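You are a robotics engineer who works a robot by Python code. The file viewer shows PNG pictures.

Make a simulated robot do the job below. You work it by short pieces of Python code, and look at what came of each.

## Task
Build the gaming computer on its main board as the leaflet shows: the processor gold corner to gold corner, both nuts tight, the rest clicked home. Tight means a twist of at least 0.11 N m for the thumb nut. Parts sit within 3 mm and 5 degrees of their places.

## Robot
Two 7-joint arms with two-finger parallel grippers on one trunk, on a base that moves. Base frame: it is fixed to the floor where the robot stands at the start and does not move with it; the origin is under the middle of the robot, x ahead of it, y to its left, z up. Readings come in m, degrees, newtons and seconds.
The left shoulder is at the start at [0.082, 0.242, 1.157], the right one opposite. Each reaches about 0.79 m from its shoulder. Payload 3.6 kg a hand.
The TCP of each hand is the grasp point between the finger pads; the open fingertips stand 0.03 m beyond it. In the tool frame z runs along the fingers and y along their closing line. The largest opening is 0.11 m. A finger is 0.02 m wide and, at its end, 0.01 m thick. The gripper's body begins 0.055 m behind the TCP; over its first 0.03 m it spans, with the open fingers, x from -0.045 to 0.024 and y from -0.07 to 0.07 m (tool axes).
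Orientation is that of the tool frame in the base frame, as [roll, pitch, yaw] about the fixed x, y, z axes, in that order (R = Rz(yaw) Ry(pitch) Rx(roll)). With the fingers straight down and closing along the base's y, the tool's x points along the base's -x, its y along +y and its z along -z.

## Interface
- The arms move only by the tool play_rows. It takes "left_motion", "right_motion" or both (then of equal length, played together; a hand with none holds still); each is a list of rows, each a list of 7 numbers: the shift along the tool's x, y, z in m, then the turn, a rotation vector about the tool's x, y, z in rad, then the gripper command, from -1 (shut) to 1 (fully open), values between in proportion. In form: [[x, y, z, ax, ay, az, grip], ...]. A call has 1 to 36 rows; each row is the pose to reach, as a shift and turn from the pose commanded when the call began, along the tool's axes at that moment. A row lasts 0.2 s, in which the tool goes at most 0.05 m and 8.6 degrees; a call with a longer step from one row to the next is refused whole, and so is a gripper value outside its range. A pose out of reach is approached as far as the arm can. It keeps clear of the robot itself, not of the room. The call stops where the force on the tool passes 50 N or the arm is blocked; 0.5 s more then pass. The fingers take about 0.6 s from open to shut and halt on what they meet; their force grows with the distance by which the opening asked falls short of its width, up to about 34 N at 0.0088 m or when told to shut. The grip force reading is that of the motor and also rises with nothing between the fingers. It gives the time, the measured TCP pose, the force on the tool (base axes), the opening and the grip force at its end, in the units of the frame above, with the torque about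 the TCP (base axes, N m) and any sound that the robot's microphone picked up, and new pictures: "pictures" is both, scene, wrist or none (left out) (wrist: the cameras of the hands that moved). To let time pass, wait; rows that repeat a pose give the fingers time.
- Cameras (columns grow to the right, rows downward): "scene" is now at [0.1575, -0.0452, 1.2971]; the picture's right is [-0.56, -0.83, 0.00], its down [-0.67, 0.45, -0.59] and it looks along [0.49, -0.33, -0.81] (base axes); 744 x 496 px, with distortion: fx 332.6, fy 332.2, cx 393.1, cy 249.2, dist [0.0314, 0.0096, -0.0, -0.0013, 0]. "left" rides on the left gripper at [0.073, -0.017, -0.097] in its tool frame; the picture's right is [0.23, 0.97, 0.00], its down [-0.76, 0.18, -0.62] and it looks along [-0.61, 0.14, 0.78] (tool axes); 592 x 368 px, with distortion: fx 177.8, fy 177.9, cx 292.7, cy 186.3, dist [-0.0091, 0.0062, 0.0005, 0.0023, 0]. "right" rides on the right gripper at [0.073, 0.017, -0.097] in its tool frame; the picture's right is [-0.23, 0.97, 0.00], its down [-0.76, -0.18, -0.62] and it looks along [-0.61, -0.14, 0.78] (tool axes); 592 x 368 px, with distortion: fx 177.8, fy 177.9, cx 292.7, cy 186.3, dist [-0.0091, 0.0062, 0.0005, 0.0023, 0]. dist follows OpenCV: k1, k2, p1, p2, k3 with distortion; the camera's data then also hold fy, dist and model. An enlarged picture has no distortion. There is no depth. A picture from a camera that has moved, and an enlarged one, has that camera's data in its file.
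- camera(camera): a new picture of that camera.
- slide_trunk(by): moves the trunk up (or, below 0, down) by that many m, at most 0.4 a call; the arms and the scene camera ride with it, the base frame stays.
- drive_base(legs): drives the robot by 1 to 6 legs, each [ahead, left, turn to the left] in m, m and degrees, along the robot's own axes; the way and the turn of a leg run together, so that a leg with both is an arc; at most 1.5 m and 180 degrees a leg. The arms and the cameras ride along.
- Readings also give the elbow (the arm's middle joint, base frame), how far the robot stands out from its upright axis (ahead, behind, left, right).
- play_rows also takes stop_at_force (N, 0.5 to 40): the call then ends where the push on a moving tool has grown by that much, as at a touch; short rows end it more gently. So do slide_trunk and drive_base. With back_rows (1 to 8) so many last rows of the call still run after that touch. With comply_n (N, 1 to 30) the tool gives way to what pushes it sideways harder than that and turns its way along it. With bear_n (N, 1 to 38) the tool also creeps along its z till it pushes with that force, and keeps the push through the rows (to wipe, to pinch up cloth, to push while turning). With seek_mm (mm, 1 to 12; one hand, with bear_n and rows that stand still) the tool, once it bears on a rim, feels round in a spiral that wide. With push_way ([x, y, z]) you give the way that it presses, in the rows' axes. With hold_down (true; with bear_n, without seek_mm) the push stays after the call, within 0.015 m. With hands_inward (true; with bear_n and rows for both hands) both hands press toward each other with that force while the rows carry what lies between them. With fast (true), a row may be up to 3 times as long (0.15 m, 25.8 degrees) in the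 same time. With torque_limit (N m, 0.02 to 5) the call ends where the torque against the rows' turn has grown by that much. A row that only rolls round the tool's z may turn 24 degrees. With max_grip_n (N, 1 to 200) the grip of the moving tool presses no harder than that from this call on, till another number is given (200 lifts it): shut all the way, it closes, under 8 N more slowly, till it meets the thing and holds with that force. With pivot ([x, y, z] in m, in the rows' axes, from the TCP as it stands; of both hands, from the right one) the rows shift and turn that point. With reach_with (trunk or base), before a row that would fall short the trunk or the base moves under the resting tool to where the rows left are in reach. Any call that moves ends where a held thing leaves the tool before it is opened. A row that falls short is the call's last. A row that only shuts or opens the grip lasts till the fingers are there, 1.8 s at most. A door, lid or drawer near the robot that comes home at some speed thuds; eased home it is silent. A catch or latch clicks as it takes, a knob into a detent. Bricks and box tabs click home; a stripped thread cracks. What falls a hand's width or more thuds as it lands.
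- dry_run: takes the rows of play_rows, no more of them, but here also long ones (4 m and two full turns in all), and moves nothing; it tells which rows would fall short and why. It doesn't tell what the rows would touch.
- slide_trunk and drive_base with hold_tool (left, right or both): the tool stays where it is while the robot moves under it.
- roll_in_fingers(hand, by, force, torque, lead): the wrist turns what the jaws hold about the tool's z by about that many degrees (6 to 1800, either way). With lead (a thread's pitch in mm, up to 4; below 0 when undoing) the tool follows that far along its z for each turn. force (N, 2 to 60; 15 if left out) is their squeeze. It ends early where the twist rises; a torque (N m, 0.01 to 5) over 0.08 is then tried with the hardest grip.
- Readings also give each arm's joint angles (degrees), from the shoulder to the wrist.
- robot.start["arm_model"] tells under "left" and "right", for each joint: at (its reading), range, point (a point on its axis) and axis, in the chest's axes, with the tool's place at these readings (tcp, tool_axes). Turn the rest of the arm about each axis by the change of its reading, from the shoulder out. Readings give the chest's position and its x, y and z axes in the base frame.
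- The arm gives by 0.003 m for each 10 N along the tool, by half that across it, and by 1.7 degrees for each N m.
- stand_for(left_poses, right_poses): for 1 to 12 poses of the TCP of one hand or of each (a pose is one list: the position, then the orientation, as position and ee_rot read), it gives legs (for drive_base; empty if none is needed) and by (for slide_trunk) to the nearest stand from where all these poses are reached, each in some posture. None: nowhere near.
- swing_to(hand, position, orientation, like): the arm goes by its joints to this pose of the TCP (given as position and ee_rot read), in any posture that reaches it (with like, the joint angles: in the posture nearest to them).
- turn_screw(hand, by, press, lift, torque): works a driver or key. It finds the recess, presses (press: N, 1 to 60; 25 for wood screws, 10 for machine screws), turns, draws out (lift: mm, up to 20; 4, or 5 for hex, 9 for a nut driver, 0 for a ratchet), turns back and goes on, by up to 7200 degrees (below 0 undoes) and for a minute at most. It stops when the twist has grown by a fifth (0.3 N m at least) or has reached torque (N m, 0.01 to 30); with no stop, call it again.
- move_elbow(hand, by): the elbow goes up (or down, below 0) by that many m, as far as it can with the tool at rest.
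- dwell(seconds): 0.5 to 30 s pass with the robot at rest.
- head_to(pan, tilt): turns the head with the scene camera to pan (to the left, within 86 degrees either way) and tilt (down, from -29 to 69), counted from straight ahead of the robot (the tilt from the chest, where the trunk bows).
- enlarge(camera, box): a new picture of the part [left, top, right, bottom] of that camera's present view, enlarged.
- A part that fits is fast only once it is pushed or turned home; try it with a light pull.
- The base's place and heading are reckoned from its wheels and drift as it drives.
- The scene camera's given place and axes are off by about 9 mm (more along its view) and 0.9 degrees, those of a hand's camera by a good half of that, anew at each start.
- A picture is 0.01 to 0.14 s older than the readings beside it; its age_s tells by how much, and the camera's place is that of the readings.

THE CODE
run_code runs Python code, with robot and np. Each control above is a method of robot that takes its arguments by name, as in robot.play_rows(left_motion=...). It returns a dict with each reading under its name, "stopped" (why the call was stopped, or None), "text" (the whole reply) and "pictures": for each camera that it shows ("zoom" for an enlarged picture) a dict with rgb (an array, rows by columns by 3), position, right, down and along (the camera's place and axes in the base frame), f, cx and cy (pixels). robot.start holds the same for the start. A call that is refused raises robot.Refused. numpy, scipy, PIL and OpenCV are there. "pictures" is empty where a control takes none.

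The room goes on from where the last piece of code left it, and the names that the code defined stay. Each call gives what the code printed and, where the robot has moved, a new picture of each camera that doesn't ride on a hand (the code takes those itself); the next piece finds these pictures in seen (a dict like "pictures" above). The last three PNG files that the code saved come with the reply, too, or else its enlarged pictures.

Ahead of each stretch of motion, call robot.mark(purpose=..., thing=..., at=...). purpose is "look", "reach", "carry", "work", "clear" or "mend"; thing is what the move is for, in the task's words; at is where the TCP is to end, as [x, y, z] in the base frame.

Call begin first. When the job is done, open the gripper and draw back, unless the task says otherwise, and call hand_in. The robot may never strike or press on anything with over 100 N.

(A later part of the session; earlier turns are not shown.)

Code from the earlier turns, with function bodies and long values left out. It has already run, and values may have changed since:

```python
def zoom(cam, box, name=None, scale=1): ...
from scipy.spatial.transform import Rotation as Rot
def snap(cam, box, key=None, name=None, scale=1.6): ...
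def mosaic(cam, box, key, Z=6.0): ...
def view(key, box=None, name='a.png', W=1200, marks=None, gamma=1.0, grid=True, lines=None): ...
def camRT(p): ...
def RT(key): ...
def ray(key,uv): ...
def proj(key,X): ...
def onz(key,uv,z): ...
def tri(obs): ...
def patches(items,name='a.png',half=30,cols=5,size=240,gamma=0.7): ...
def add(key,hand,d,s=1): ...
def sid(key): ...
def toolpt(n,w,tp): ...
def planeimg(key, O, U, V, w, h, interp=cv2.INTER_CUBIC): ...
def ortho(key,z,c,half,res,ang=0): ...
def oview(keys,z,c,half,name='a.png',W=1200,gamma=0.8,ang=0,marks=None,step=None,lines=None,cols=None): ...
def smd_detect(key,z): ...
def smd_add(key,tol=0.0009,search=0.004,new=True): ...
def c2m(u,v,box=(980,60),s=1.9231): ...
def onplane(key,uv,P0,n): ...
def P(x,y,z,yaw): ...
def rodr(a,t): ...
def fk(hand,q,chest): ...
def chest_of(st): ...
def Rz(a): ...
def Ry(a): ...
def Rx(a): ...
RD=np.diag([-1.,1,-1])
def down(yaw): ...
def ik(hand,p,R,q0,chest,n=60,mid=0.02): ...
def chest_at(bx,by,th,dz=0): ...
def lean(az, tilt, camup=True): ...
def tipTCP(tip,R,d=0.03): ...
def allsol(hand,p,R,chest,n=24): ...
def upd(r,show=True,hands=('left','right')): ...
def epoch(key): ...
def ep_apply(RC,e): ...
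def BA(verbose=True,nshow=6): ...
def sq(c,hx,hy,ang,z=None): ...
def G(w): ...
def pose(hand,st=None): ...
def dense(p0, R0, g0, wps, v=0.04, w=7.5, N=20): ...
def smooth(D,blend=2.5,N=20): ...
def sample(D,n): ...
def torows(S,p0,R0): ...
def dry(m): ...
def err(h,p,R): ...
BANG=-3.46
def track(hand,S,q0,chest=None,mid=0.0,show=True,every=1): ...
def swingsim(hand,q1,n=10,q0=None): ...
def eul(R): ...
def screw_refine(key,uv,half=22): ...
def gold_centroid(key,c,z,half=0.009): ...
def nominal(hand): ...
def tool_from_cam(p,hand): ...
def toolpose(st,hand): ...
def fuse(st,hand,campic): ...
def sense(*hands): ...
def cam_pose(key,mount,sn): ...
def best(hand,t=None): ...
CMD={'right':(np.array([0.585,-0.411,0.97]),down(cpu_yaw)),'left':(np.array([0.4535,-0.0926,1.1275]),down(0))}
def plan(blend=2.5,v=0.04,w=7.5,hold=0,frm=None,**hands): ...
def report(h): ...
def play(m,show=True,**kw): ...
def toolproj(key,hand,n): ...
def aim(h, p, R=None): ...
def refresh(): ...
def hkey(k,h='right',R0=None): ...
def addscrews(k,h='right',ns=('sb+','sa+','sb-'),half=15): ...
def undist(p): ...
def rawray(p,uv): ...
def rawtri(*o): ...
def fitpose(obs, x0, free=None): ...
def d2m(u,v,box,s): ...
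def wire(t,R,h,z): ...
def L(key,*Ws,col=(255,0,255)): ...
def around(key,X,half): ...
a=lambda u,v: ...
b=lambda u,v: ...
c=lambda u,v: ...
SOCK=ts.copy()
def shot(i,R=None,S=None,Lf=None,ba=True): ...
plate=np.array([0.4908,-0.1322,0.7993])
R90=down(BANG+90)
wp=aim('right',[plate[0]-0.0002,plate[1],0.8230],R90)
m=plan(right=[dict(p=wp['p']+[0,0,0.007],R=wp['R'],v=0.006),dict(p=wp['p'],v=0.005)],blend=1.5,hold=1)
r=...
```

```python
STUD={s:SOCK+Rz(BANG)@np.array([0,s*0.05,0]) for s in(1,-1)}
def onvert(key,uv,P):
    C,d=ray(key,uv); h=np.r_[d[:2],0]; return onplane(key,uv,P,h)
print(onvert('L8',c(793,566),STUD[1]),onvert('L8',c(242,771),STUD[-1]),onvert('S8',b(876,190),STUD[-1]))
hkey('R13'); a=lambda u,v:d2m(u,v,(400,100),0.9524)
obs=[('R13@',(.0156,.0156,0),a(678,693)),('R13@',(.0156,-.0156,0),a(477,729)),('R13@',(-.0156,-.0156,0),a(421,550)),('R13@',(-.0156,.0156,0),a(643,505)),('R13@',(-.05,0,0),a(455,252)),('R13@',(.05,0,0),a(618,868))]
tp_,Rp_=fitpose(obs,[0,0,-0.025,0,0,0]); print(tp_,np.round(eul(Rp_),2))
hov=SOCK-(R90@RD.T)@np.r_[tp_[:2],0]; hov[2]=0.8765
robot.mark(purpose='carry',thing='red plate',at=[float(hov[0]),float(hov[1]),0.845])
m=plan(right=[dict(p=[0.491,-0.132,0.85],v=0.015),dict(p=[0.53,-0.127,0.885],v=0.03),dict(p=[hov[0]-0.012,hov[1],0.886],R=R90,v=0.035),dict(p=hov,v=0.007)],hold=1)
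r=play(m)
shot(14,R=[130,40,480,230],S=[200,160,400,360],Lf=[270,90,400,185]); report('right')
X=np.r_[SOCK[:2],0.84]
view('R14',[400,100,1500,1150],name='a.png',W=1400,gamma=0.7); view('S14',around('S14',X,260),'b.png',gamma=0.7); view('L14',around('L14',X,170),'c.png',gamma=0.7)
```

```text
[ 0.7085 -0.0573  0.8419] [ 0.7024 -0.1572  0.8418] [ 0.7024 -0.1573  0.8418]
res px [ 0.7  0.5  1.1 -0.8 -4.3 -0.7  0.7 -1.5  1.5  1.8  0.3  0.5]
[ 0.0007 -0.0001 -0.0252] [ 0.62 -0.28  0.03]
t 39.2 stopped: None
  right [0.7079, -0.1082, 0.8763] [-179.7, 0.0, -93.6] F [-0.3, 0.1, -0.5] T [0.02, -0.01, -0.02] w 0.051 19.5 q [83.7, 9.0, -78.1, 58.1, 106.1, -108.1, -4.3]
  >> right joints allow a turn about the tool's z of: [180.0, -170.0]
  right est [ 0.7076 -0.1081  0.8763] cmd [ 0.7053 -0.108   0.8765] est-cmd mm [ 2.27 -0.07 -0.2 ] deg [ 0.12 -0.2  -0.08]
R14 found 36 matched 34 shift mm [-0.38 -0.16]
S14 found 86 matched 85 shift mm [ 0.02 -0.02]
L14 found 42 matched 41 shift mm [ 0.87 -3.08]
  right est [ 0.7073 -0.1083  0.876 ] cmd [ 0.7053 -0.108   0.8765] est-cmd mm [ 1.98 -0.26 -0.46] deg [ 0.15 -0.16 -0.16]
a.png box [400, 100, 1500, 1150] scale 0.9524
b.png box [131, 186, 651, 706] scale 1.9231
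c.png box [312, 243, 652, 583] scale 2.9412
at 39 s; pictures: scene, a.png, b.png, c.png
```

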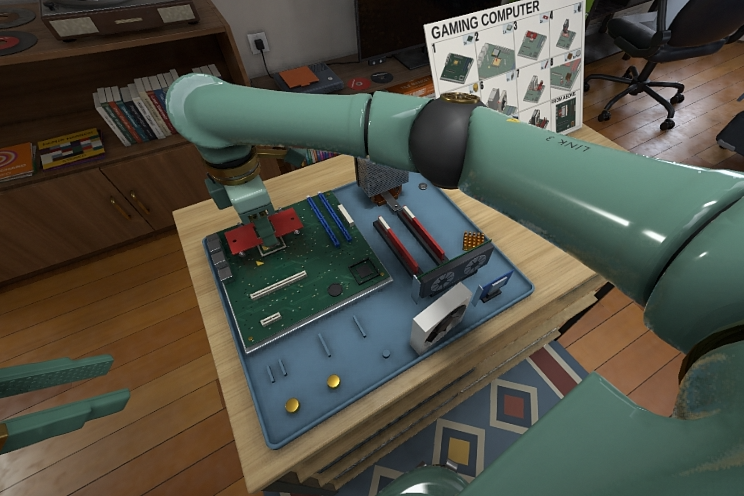

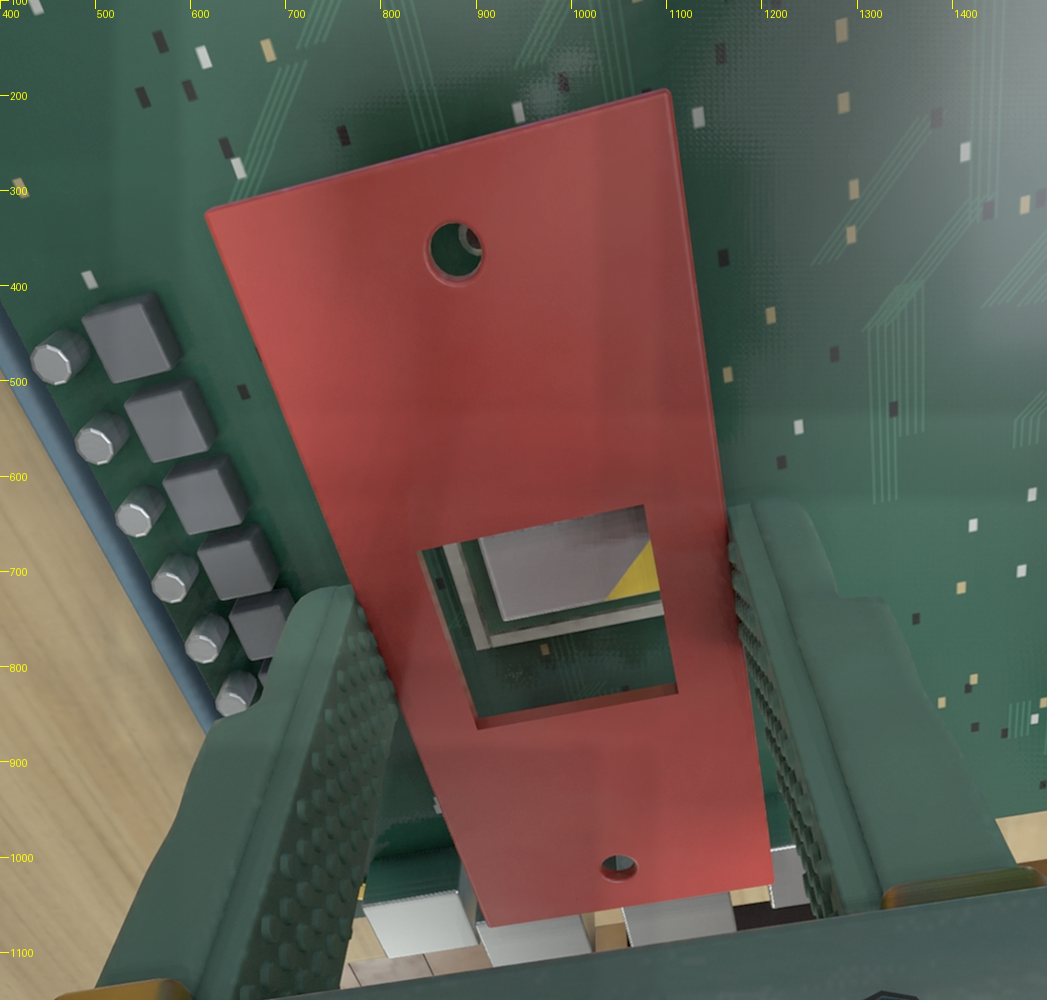

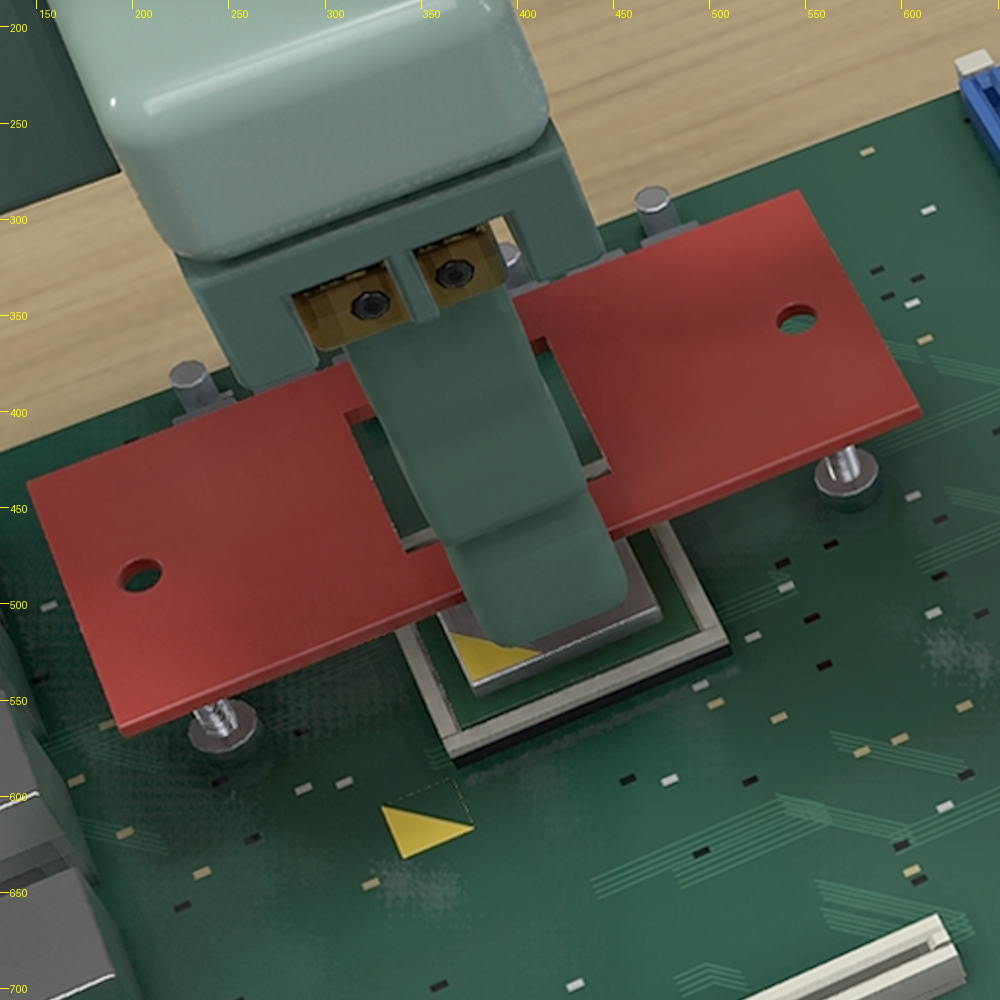

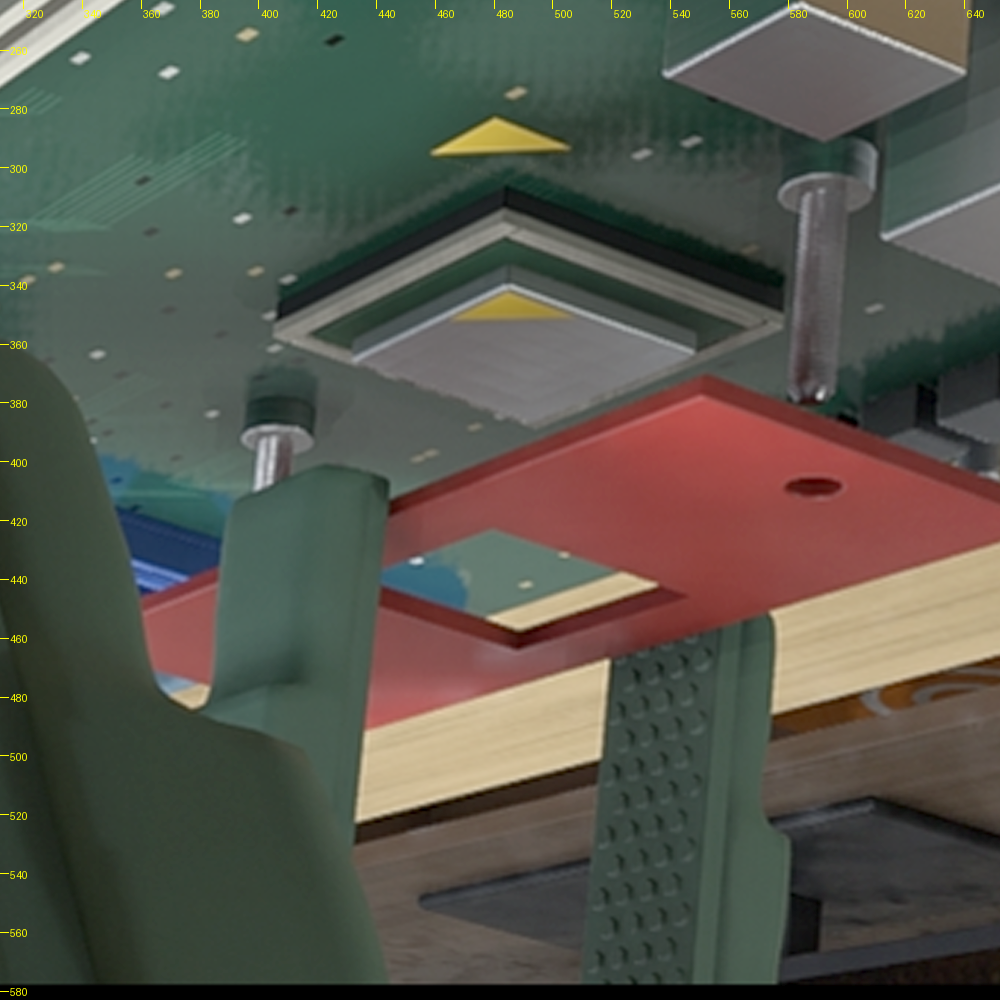

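```python
b=lambda u,v:d2m(u,v,(131,186),1.9231); c=lambda u,v:d2m(u,v,(312,243),2.9412)
hl,e1=tri({'R14':a(618,868),'S14':b(140,575),'L14':c(814,486)}); hr,e2=tri({'R14':a(455,252),'S14':b(797,318)})
print(hl,np.round(e1,2),(hl-STUD[1])*1e3); print(hr,np.round(e2,2),(hr-STUD[-1])*1e3)
pe,Re=best('right'); HL=Re.T@(hl-pe); HR=Re.T@(hr-pe); print(HL,HR)
def holes():
    pe,Re=best('right'); l,r_=pe+Re@HL,pe+Re@HR
    dl,dr=(l-STUD[1]),(r_-STUD[-1]); yaw=np.degrees(np.arctan2(-(l-r_)[0],(l-r_)[1]))-BANG
    print('holes-studs mm',np.round(dl*1e3,2),np.round(dr*1e3,2),'yaw err',round(yaw,2)); return (dl+dr)/2,yaw
d,yw=holes()
c_,Rc=CMD['right']
m=plan(right=[dict(p=c_-np.r_[d[:2]*0.8,0.0045],R=Rz(-yw)@Rc,v=0.002)],blend=1.5,hold=1)
r=play(m)
shot(15,R=[130,40,480,230]); report('right'); d,yw=holes()
view('R15',[700,200,1100,520],name='a.png',W=900,gamma=0.7,marks=[proj('R15',np.r_[STUD[-1][:2],0.8418])])
```

```text
[ 0.7107 -0.058   0.8513] [0.07 0.09 0.08] [ 2.2099 -0.5762 34.5276]
[ 0.7042 -0.1579  0.8515] [0.06 0.06] [ 1.8101 -0.6856 34.7793]
[-0.0504 -0.0001  0.0249] [ 0.0498 -0.      0.0244]
holes-studs mm [ 2.21 -0.58 34.53] [ 1.81 -0.69 34.78] yaw err -0.22
t 40.3 stopped: None
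  right [0.7052, -0.1068, 0.8717] [-179.7, 0.1, -93.6] F [-0.1, -0.4, -0.9] T [0.01, 0.0, 0.0] w 0.051 19.5 q [83.3, 9.2, -78.3, 58.8, 105.7, -107.6, -4.0]
  >> right joints allow a turn about the tool's z of: [180.0, -170.0]
  right est [ 0.7057 -0.1072  0.8714] cmd [ 0.7037 -0.1075  0.872 ] est-cmd mm [ 2.04  0.3  -0.6 ] deg [ 0.16 -0.26 -0.4 ]
R15 found 36 matched 33 shift mm [-1.04  0.2 ]
  right est [ 0.705  -0.1074  0.8723] cmd [ 0.7037 -0.1075  0.872 ] est-cmd mm [1.36 0.12 0.3 ] deg [ 0.17 -0.22 -0.38]
holes-studs mm [-0.01  0.32 30.82] [-0.39  0.21 31.01] yaw err -0.22
a.png box [700, 200, 1100, 520] scale 2.2500
at 40 s; pictures: scene, a.png
```

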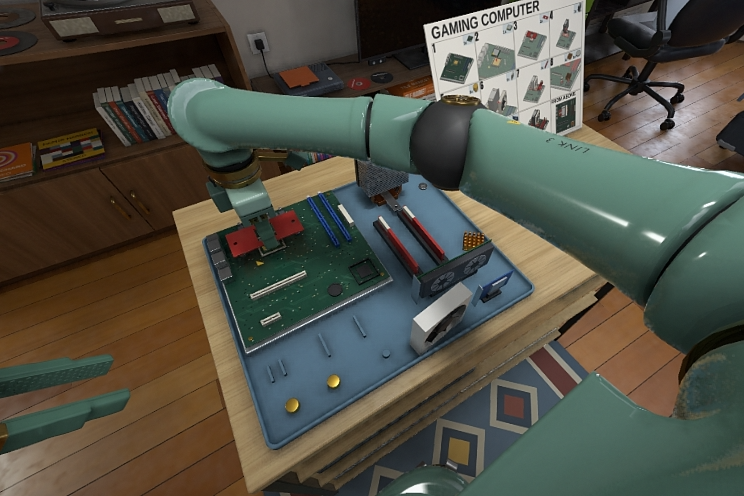

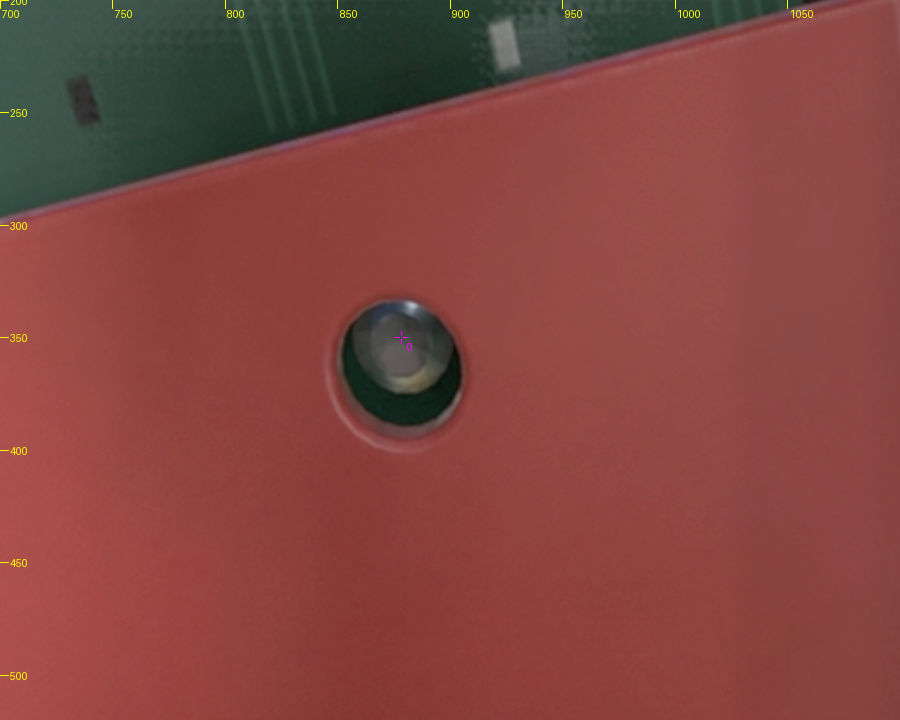

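```python
c_,Rc=CMD['right']
m=plan(right=[dict(p=c_+[0.0001,-0.0002,-0.008],v=0.003),dict(p=c_+[0.0001,-0.0002,-0.023],v=0.005),dict(p=c_+[0.0001,-0.0002,-0.0292],v=0.002)],blend=1.5,hold=2)
r=play(m,stop_at_force=8)
shot(16,R=[130,40,480,230],S=[200,160,400,360],Lf=[270,90,400,185]); report('right'); holes()
X=np.r_[SOCK[:2],0.82]
view('R16',[400,100,1500,1150],name='a.png',W=1400,gamma=0.7); view('S16',around('S16',X,260),'b.png',gamma=0.7); view('L16',around('L16',X,170),'c.png',gamma=0.7)
```

```text
t 43.1 stopped: stopped in row 11 (right hand): the force on the tool changed by as much as was asked; the commanded pose now lies on the row's line, as far along as the tool got
  right [0.7056, -0.11, 0.8495] [-179.6, 0.6, -93.6] F [0.9, 2.9, 0.7] T [0.06, 0.01, 0.04] w 0.051 19.7 q [81.0, 8.9, -78.2, 57.4, 102.6, -104.6, -6.5]
  >> right joints allow a turn about the tool's z of: [180.0, -160.0]
  >> stopped in row 11 (right hand): the force on the tool changed by as much as was asked; the commanded pose now lies on the row's line, as far along as the tool got
  right est [ 0.7048 -0.1091  0.8497] cmd [ 0.7038 -0.1077  0.8428] est-cmd mm [ 1.02 -1.38  6.87] deg [ 0.52 -0.32 -0.34]
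  !! stopped; CMD to be re-estimated
R16 found 36 matched 34 shift mm [-0.25  1.04]
S16 found 81 matched 81 shift mm [0.06 0.02]
L16 found 43 matched 42 shift mm [ 0.58 -1.41]
  right est [ 0.7047 -0.1084  0.8502] cmd [ 0.7038 -0.1077  0.8428] est-cmd mm [ 0.87 -0.64  7.37] deg [ 0.54 -0.32 -0.3 ]
holes-studs mm [-0.42 -0.49  9.01] [-0.67 -0.6   8.57] yaw err -0.14
a.png box [400, 100, 1500, 1150] scale 0.9524
b.png box [151, 228, 671, 748] scale 1.9231
c.png box [318, 186, 658, 526] scale 2.9412
at 43 s; pictures: scene, a.png, b.png, c.png
```

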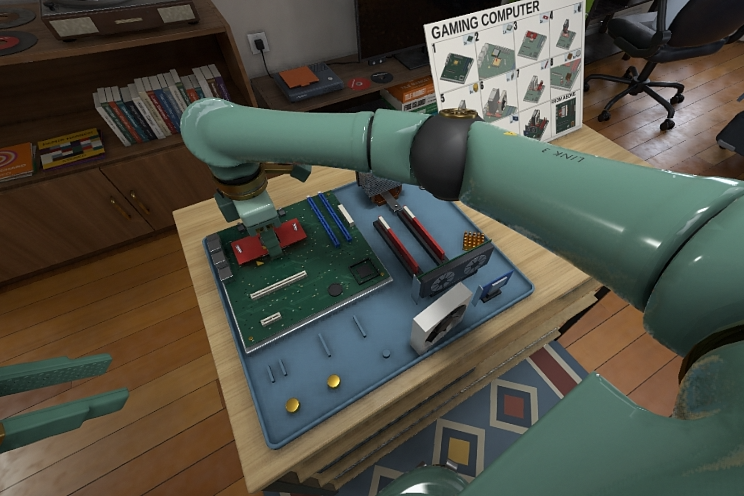

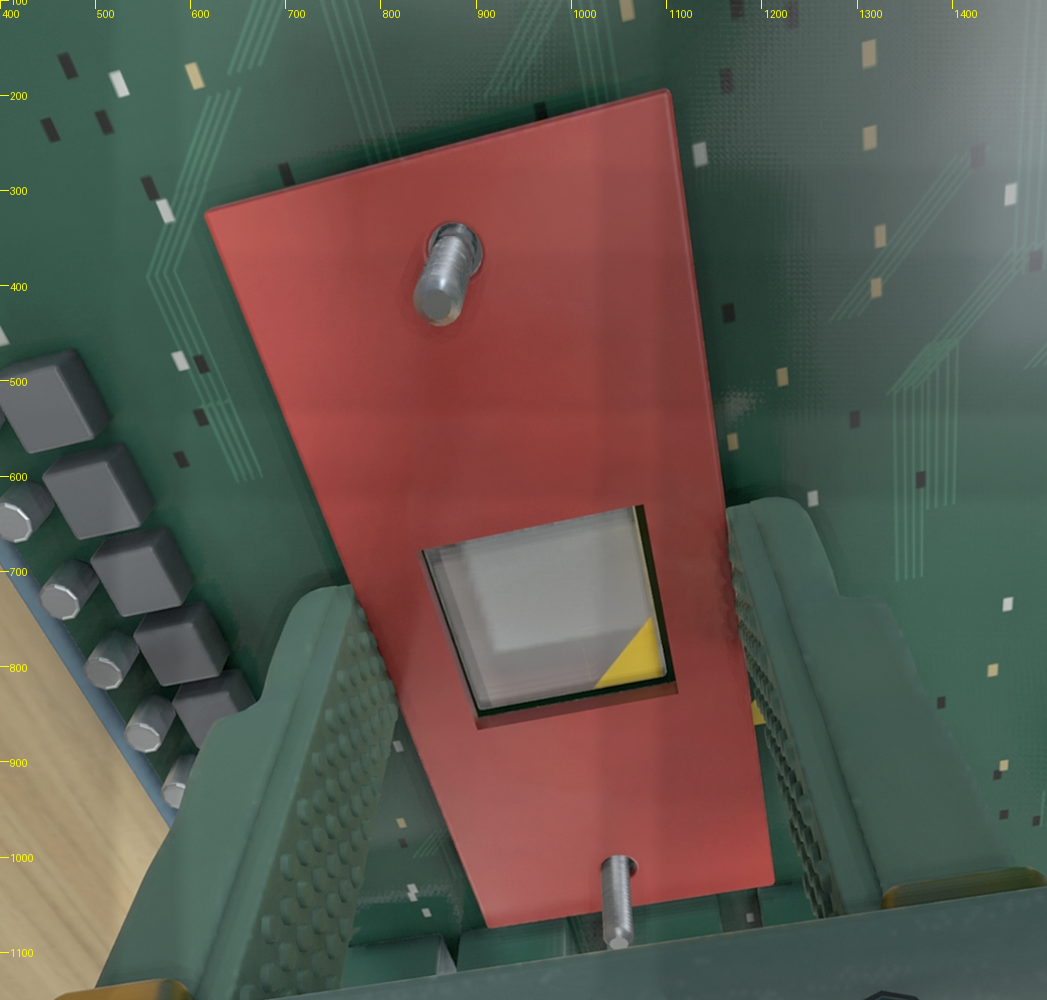

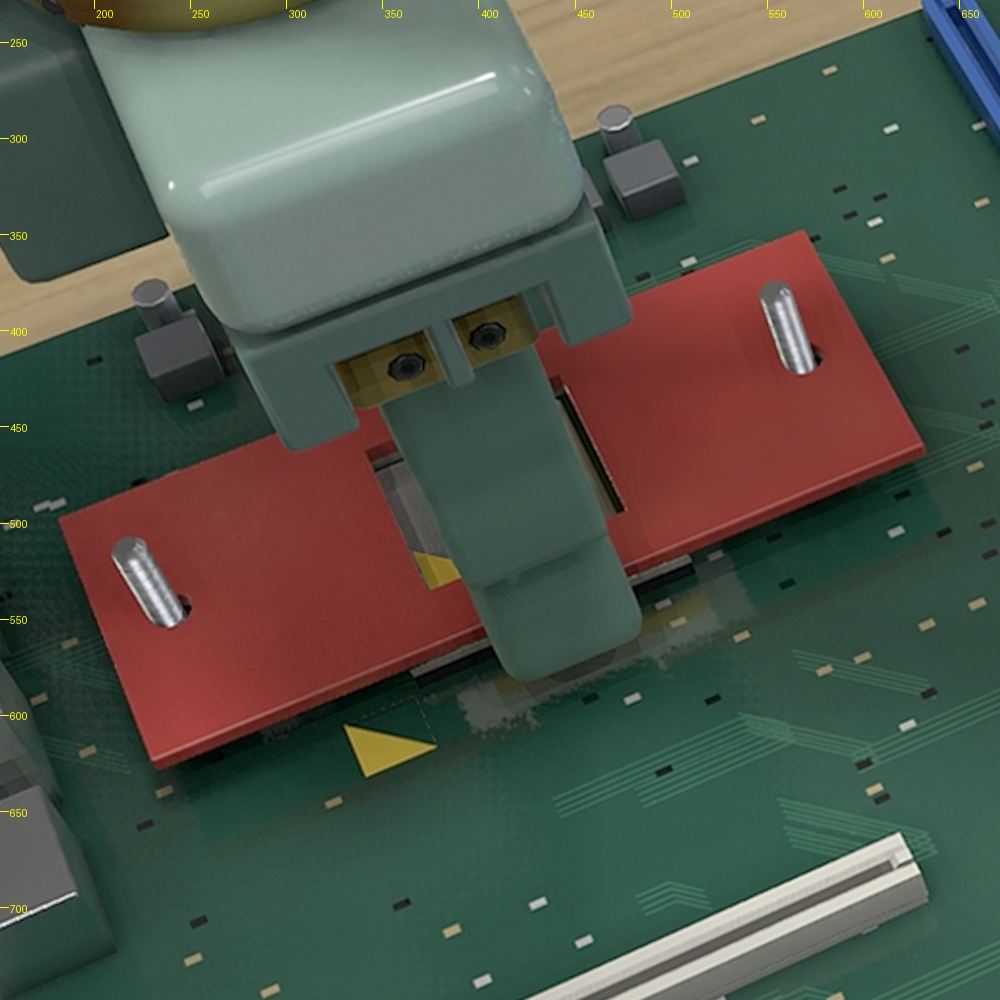

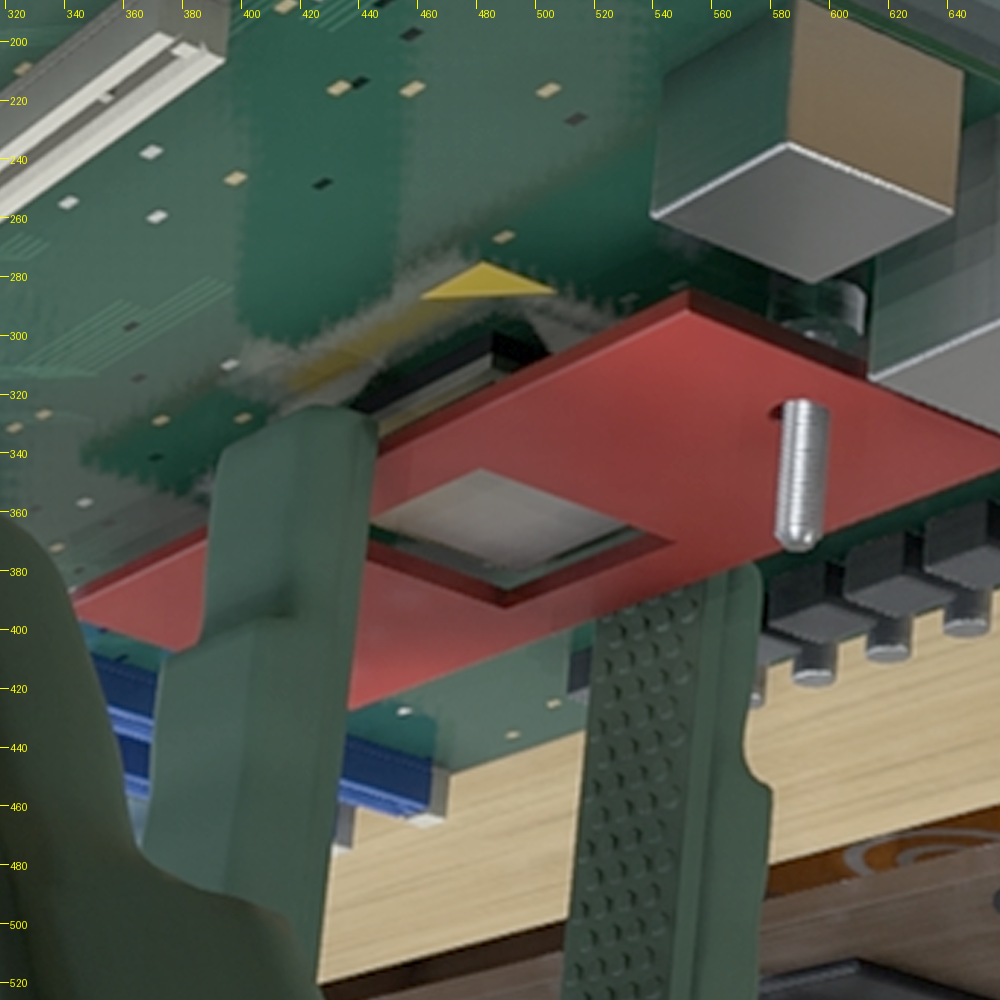

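```python
c_,Rc=CMD['right']; CMD['right']=(np.array([0.7038,-0.1077,0.8502]),Rc); c_=CMD['right'][0]
Rn=Rot.from_rotvec(np.radians([-0.25,0.15,0.1])).as_matrix()@Rc
m=plan(right=[dict(p=c_+[0.0006,0.0012,-0.0008],R=Rn,n=2),dict(p=c_+[0.0006,0.0012,-0.0072],v=0.0012)],blend=1.2,hold=2)
r=play(m,stop_at_force=8)
shot(17,R=[130,40,480,230],S=[200,160,400,360],Lf=[270,90,400,185]); report('right'); holes()
view('R17',[400,100,1500,1150],name='a.png',W=1400,gamma=0.7); view('S17',around('S17',X,260),'b.png',gamma=0.7); view('L17',around('L17',X,170),'c.png',gamma=0.7)
```

```text
t 45.4 stopped: None
  right [0.7051, -0.107, 0.845] [-180.0, -0.4, -93.5] F [-0.2, 1.4, 1.0] T [0.1, 0.05, -0.05] w 0.051 19.7 q [80.8, 7.7, -78.5, 55.3, 102.1, -104.7, -7.1]
  >> right joints allow a turn about the tool's z of: [180.0, -160.0]
  right est [ 0.7048 -0.1068  0.8446] cmd [ 0.7044 -0.1065  0.843 ] est-cmd mm [ 0.42 -0.26  1.63] deg [-0.09 -0.12 -0.36]
R17 found 34 matched 32 shift mm [ 0.29 -0.63]
S17 found 83 matched 83 shift mm [0.05 0.06]
L17 found 40 matched 39 shift mm [ 0.51 -1.03]
  right est [ 0.7051 -0.1072  0.8445] cmd [ 0.7044 -0.1065  0.843 ] est-cmd mm [ 0.65 -0.73  1.5 ] deg [-0.12 -0.13 -0.34]
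holes-studs mm [-0.22  0.27  2.53] [-0.37  0.15  3.69] yaw err -0.08
a.png box [400, 100, 1500, 1150] scale 0.9524
b.png box [151, 228, 671, 748] scale 1.9231
c.png box [318, 187, 658, 527] scale 2.9412
at 45 s; pictures: scene, a.png, b.png, c.png
```

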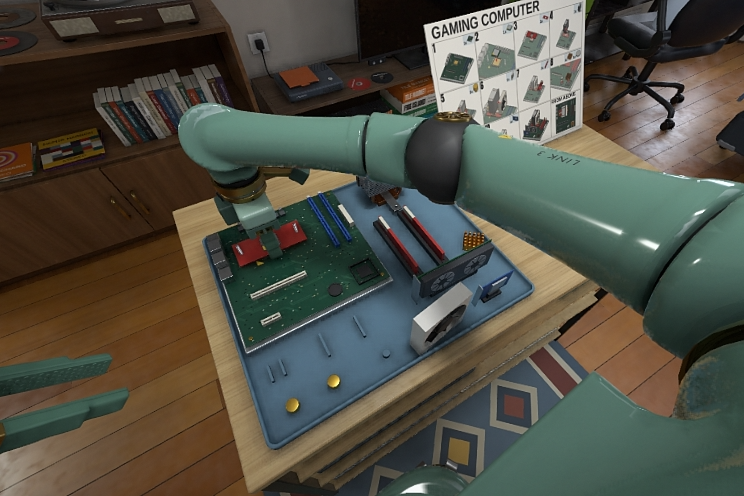

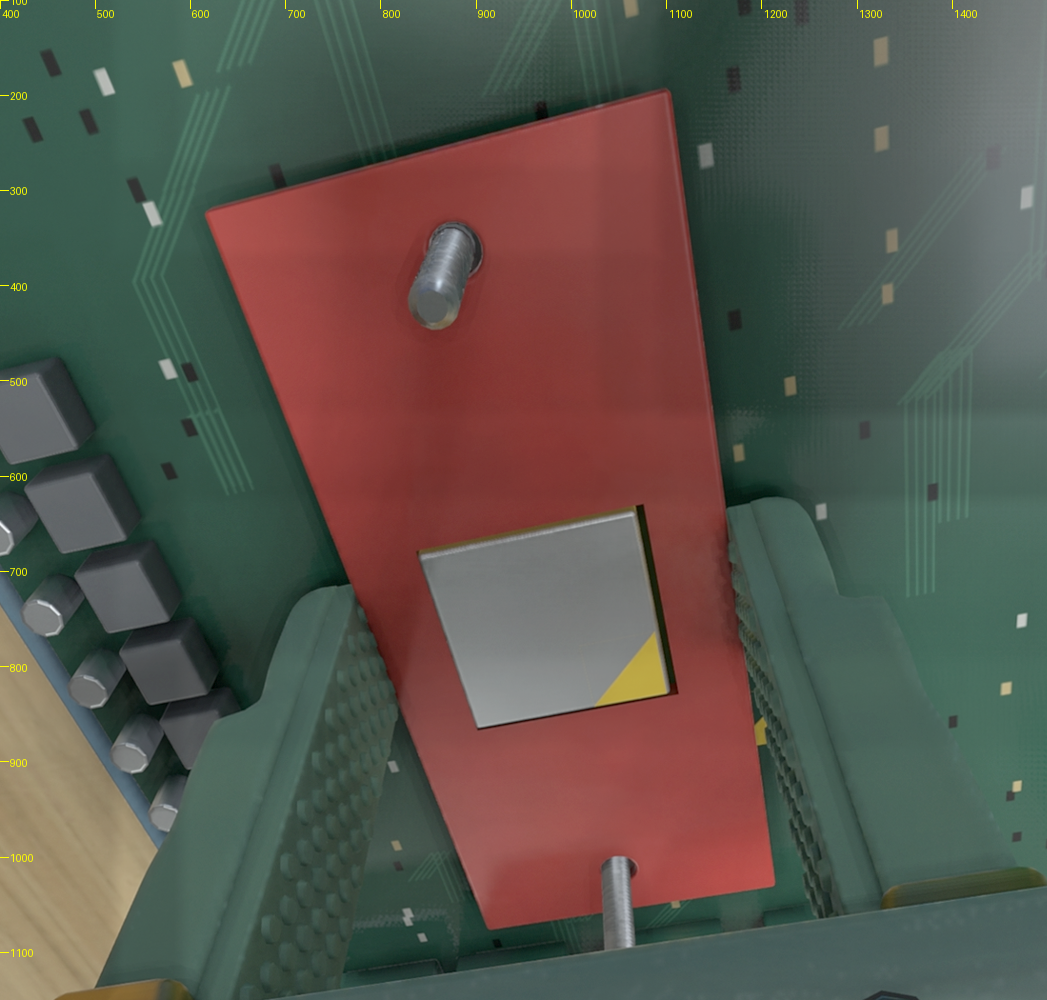

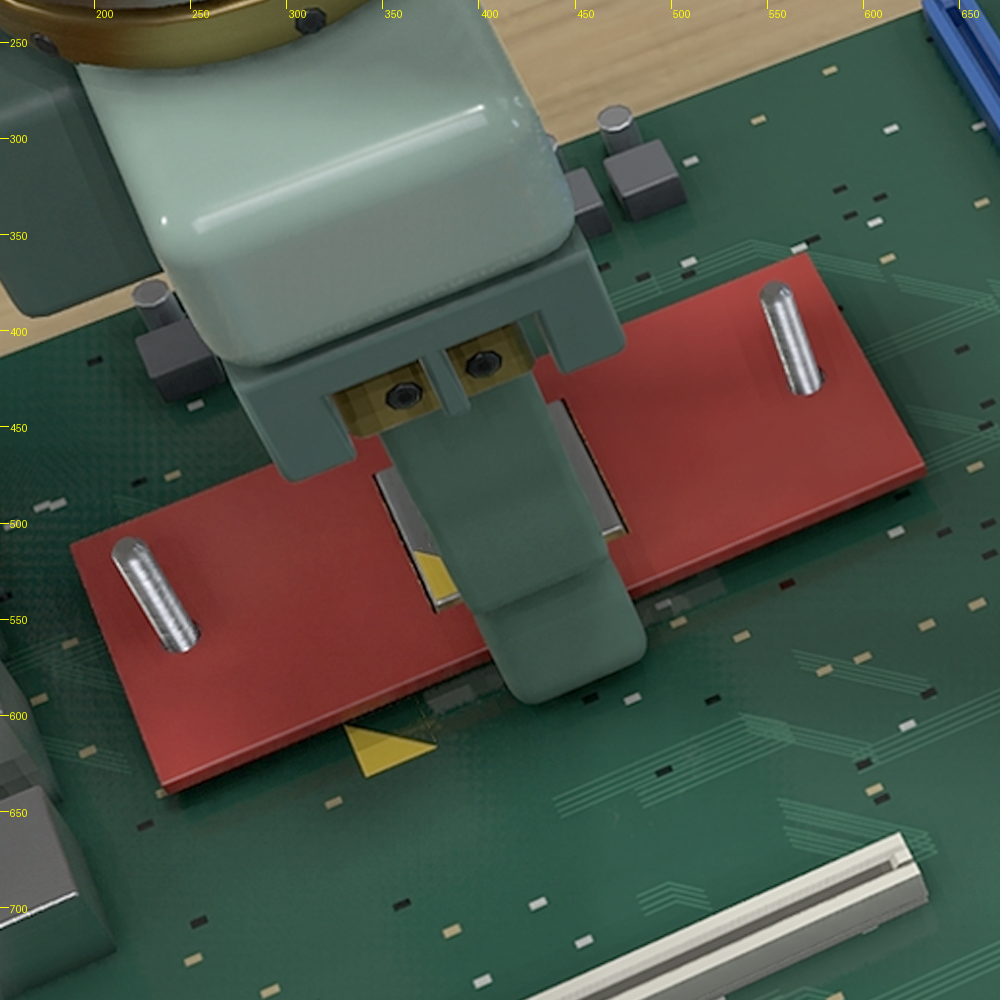

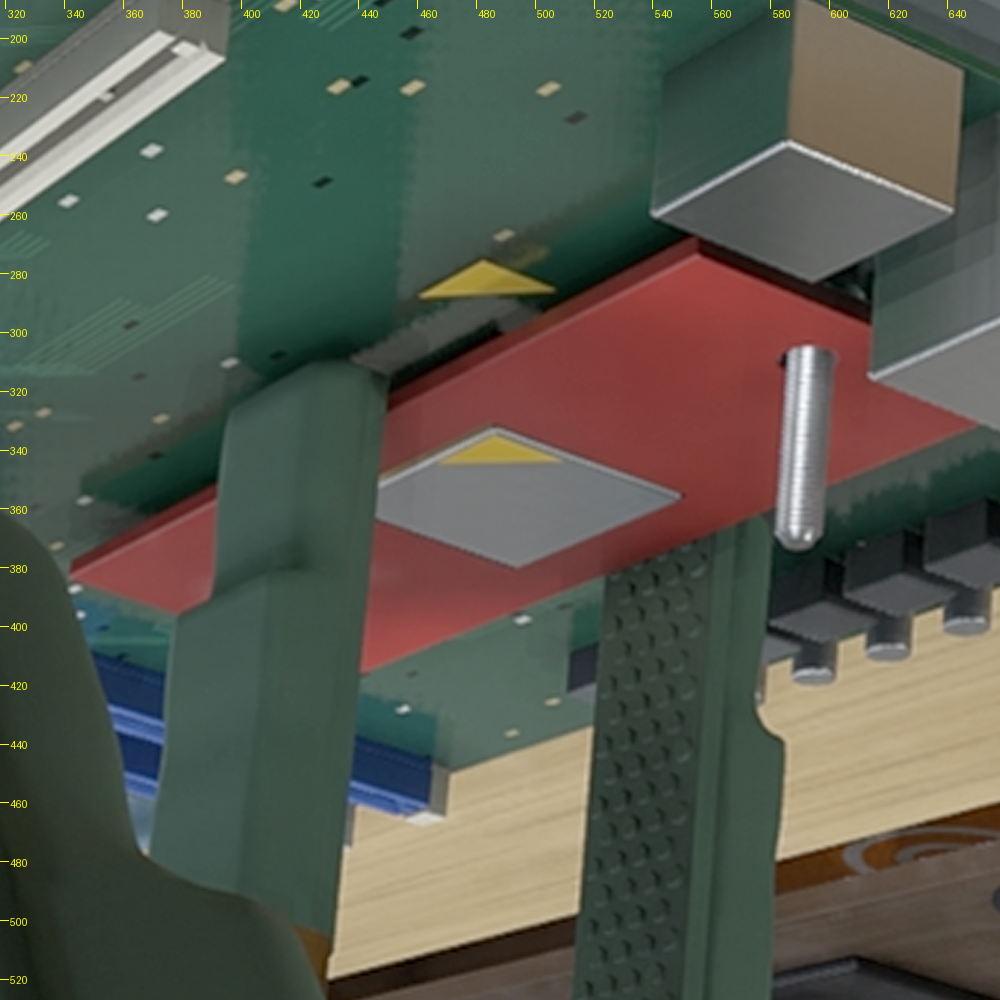

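```python
b1=oview(['S5','S2'],0.9185,(0.72,-0.358),(0.04,0.06),'a.png',W=1600,cols=2,gamma=0.6)
b2=oview(['S5','R2','R3','R1'],0.802,(0.68,-0.356),(0.03,0.035),'b.png',W=1200,cols=2,gamma=0.6)
view('S5',[880,380,1309,930],'c.png',gamma=0.55)
```

```text
a.png mm/px 0.1500 cell 800 533 centre [ 0.72  -0.358]
b.png mm/px 0.1200 cell 583 500 centre [ 0.68  -0.356]
c.png box [880, 380, 1309, 930] scale 1.8182
at 45 s; pictures: a.png, b.png, c.png
```

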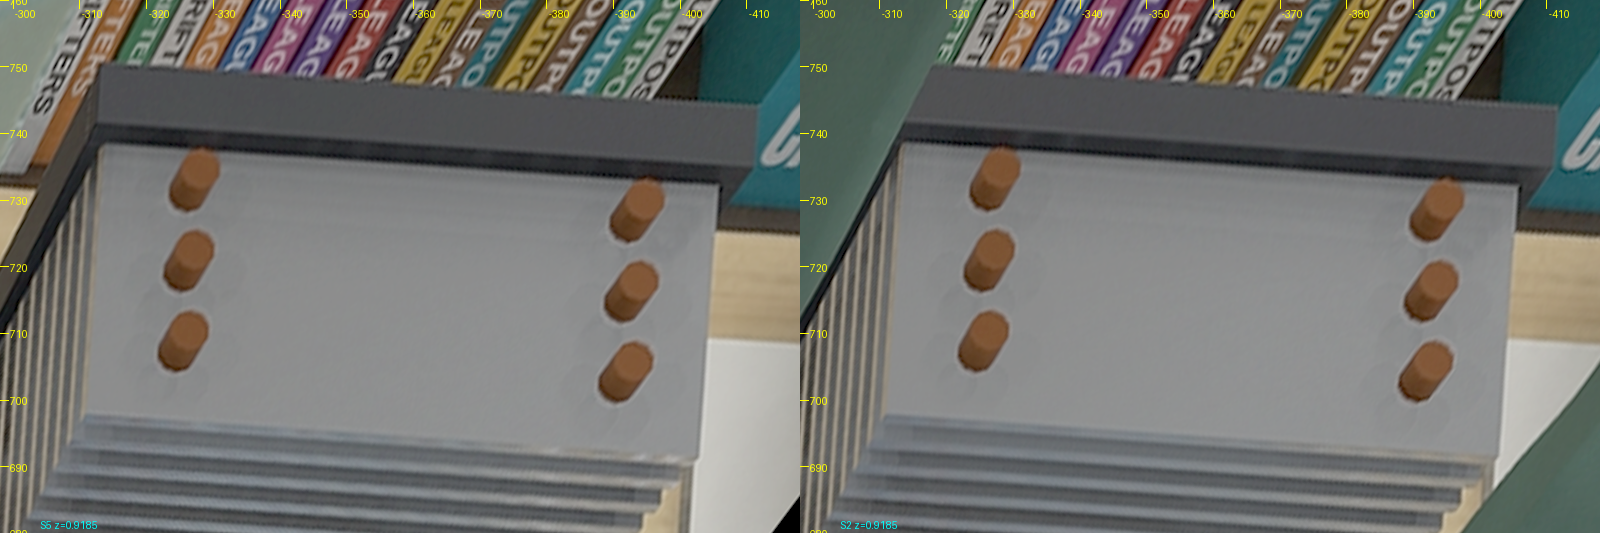

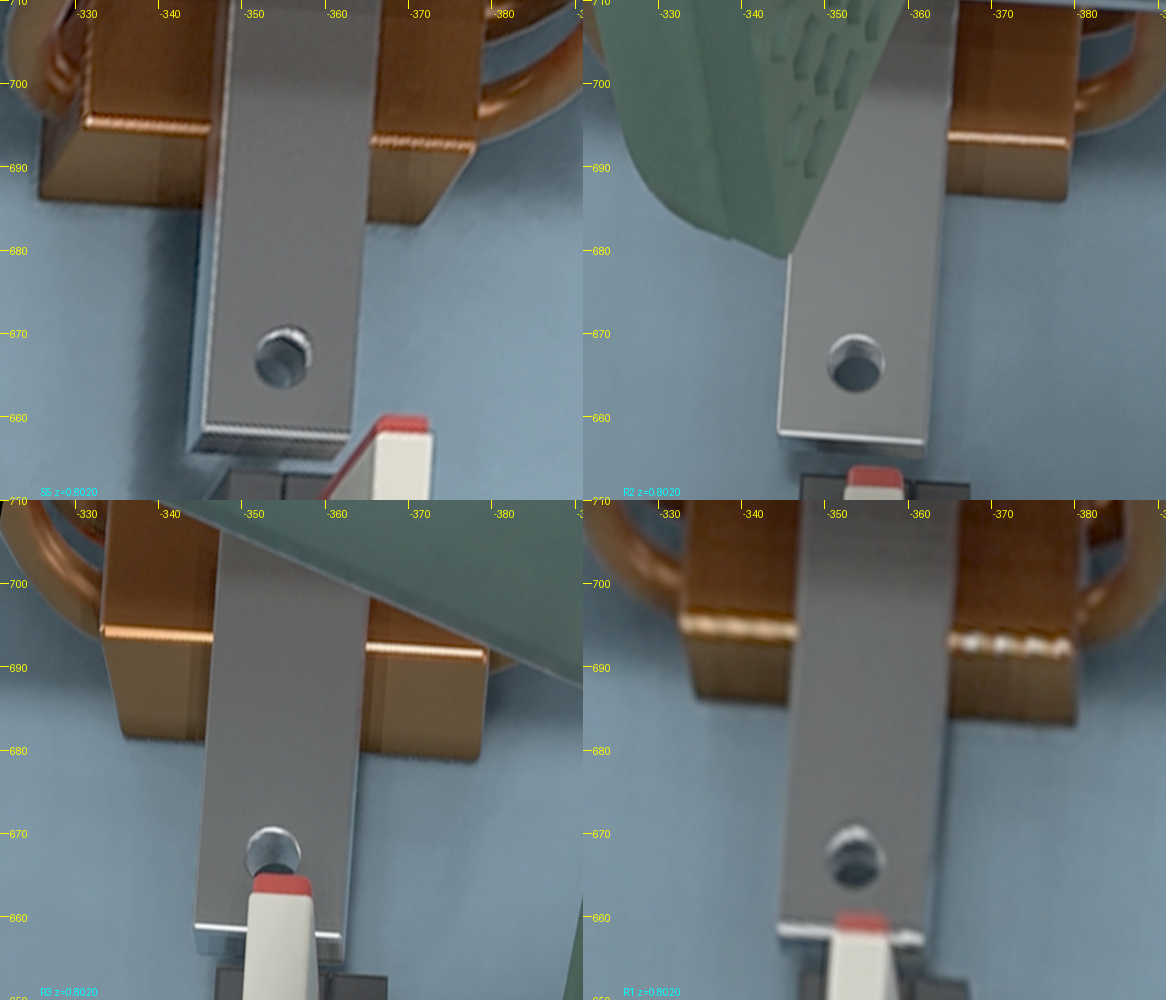

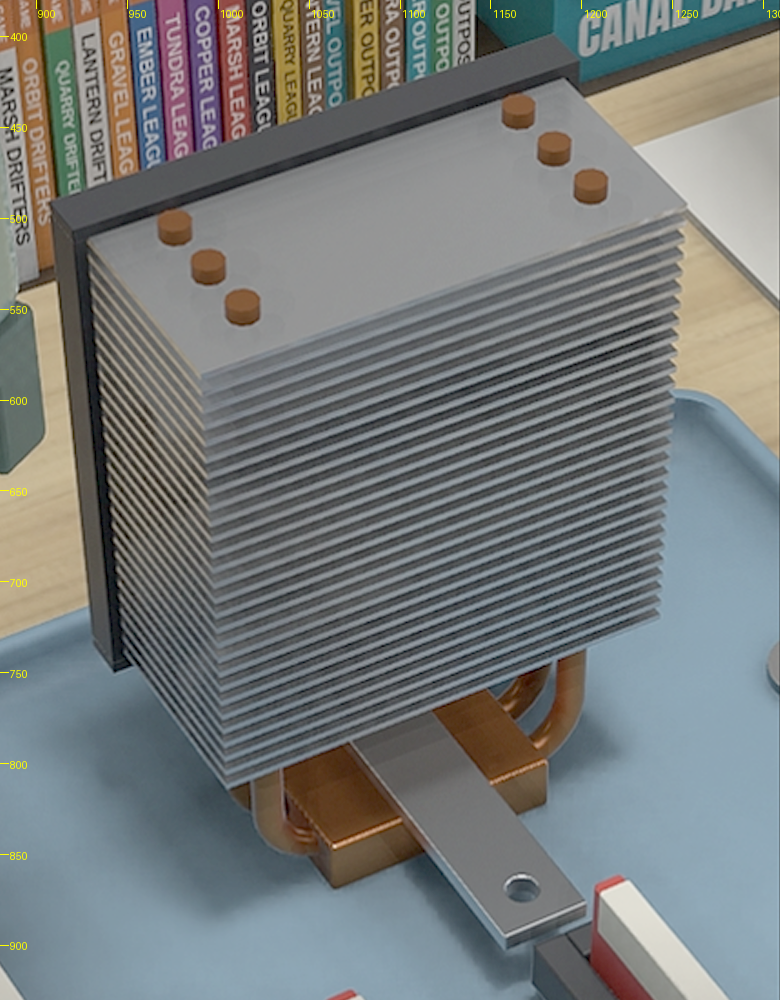

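```python
robot.mark(purpose='work',thing='red plate',at=[0.705,-0.107,0.8445])
c_,Rc=CMD['right']
r=play(plan(right=[dict(p=c_+[0,0,-0.0035],v=0.002)],blend=1,hold=1))
cool=np.array([0.7154,-0.3572,0.9195]); CANG=-3.55; Rck=down(CANG+180)
robot.mark(purpose='clear',thing='red plate',at=[0.705,-0.107,0.90])
m=plan(right=[dict(p=c_+[0,0,0.0012],v=0.004),dict(g=G(0.062),n=1.5),dict(n=0.8),dict(p=[0.704,-0.107,0.90],v=0.025)],blend=1.2)
r=play(m)
robot.mark(purpose='reach',thing='cooler',at=[0.7154,-0.357,0.91])
m=plan(right=[dict(p=[0.70,-0.16,0.975],R=down(112),g=1),dict(p=[0.712,-0.33,0.985],R=down(168)),dict(p=[cool[0],cool[1],0.975],R=Rck,v=0.02),dict(p=[cool[0],cool[1],0.958],v=0.012)],w=8)
dry(m)
r=play(m)
shot(18,R=[100,20,500,230],S=[200,60,450,360]); report('right')
view('R18',name='a.png',W=1500,gamma=0.7,lines=L('R18',sq(cool,.02,.046,CANG))); view('S18',name='b.png',gamma=0.7,lines=L('S18',sq(cool,.02,.046,CANG)))
```

```text
t 46.3 stopped: None
  right [0.7052, -0.1071, 0.8448] [-180.0, -0.4, -93.5] F [1.0, 0.7, 9.7] T [0.02, 0.15, -0.02] w 0.0511 19.7 q [80.7, 7.5, -78.4, 54.9, 102.0, -104.6, -7.5]
  >> right joints allow a turn about the tool's z of: [180.0, -160.0]
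  right est [ 0.7049 -0.1069  0.8445] cmd [ 0.7044 -0.1065  0.8395] est-cmd mm [ 0.52 -0.36  4.98] deg [-0.09 -0.13 -0.33]
t 48.1 stopped: None
  right [0.7043, -0.1092, 0.8982] [-180.0, -0.4, -93.4] F [-0.3, -0.2, 0.1] T [-0.01, 0.02, 0.0] w 0.0622 0.1 q [85.7, 9.7, -77.4, 60.4, 109.2, -112.3, -1.0]
  >> right joints allow a turn about the tool's z of: [180.0, -170.0]
  right est [ 0.7047 -0.1085  0.8995] cmd [ 0.704 -0.107  0.9  ] est-cmd mm [ 0.7  -1.53 -0.47] deg [-0.13 -0.12 -0.29]
rows 16 | every row is in reach
t 51.5 stopped: None
  right [0.7149, -0.3579, 0.9581] [-179.9, -0.2, -3.7] F [1.1, -0.9, -0.5] T [0.01, 0.01, -0.02] w 0.1081 0.1 q [79.3, 35.7, -52.4, 68.1, 113.8, -133.6, -103.6]
  >> right joints allow a turn about the tool's z of: [290.0, -80.0]
  right est [ 0.7152 -0.3573  0.9586] cmd [ 0.7154 -0.3572  0.958 ] est-cmd mm [-0.21 -0.13  0.56] deg [ 0.17 -0.2  -0.21]
R18 found 55 matched 51 shift mm [-0.71 -0.18]
S18 found 84 matched 84 shift mm [0.04 0.01]
  right est [ 0.715  -0.3581  0.9591] cmd [ 0.7154 -0.3572  0.958 ] est-cmd mm [-0.36 -0.89  1.07] deg [ 0.19 -0.15 -0.21]
a.png box [0, 0, 2402, 1276] scale 0.6245
b.png box [0, 0, 1489, 1792] scale 0.5580
at 52 s; pictures: scene, a.png, b.png
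```

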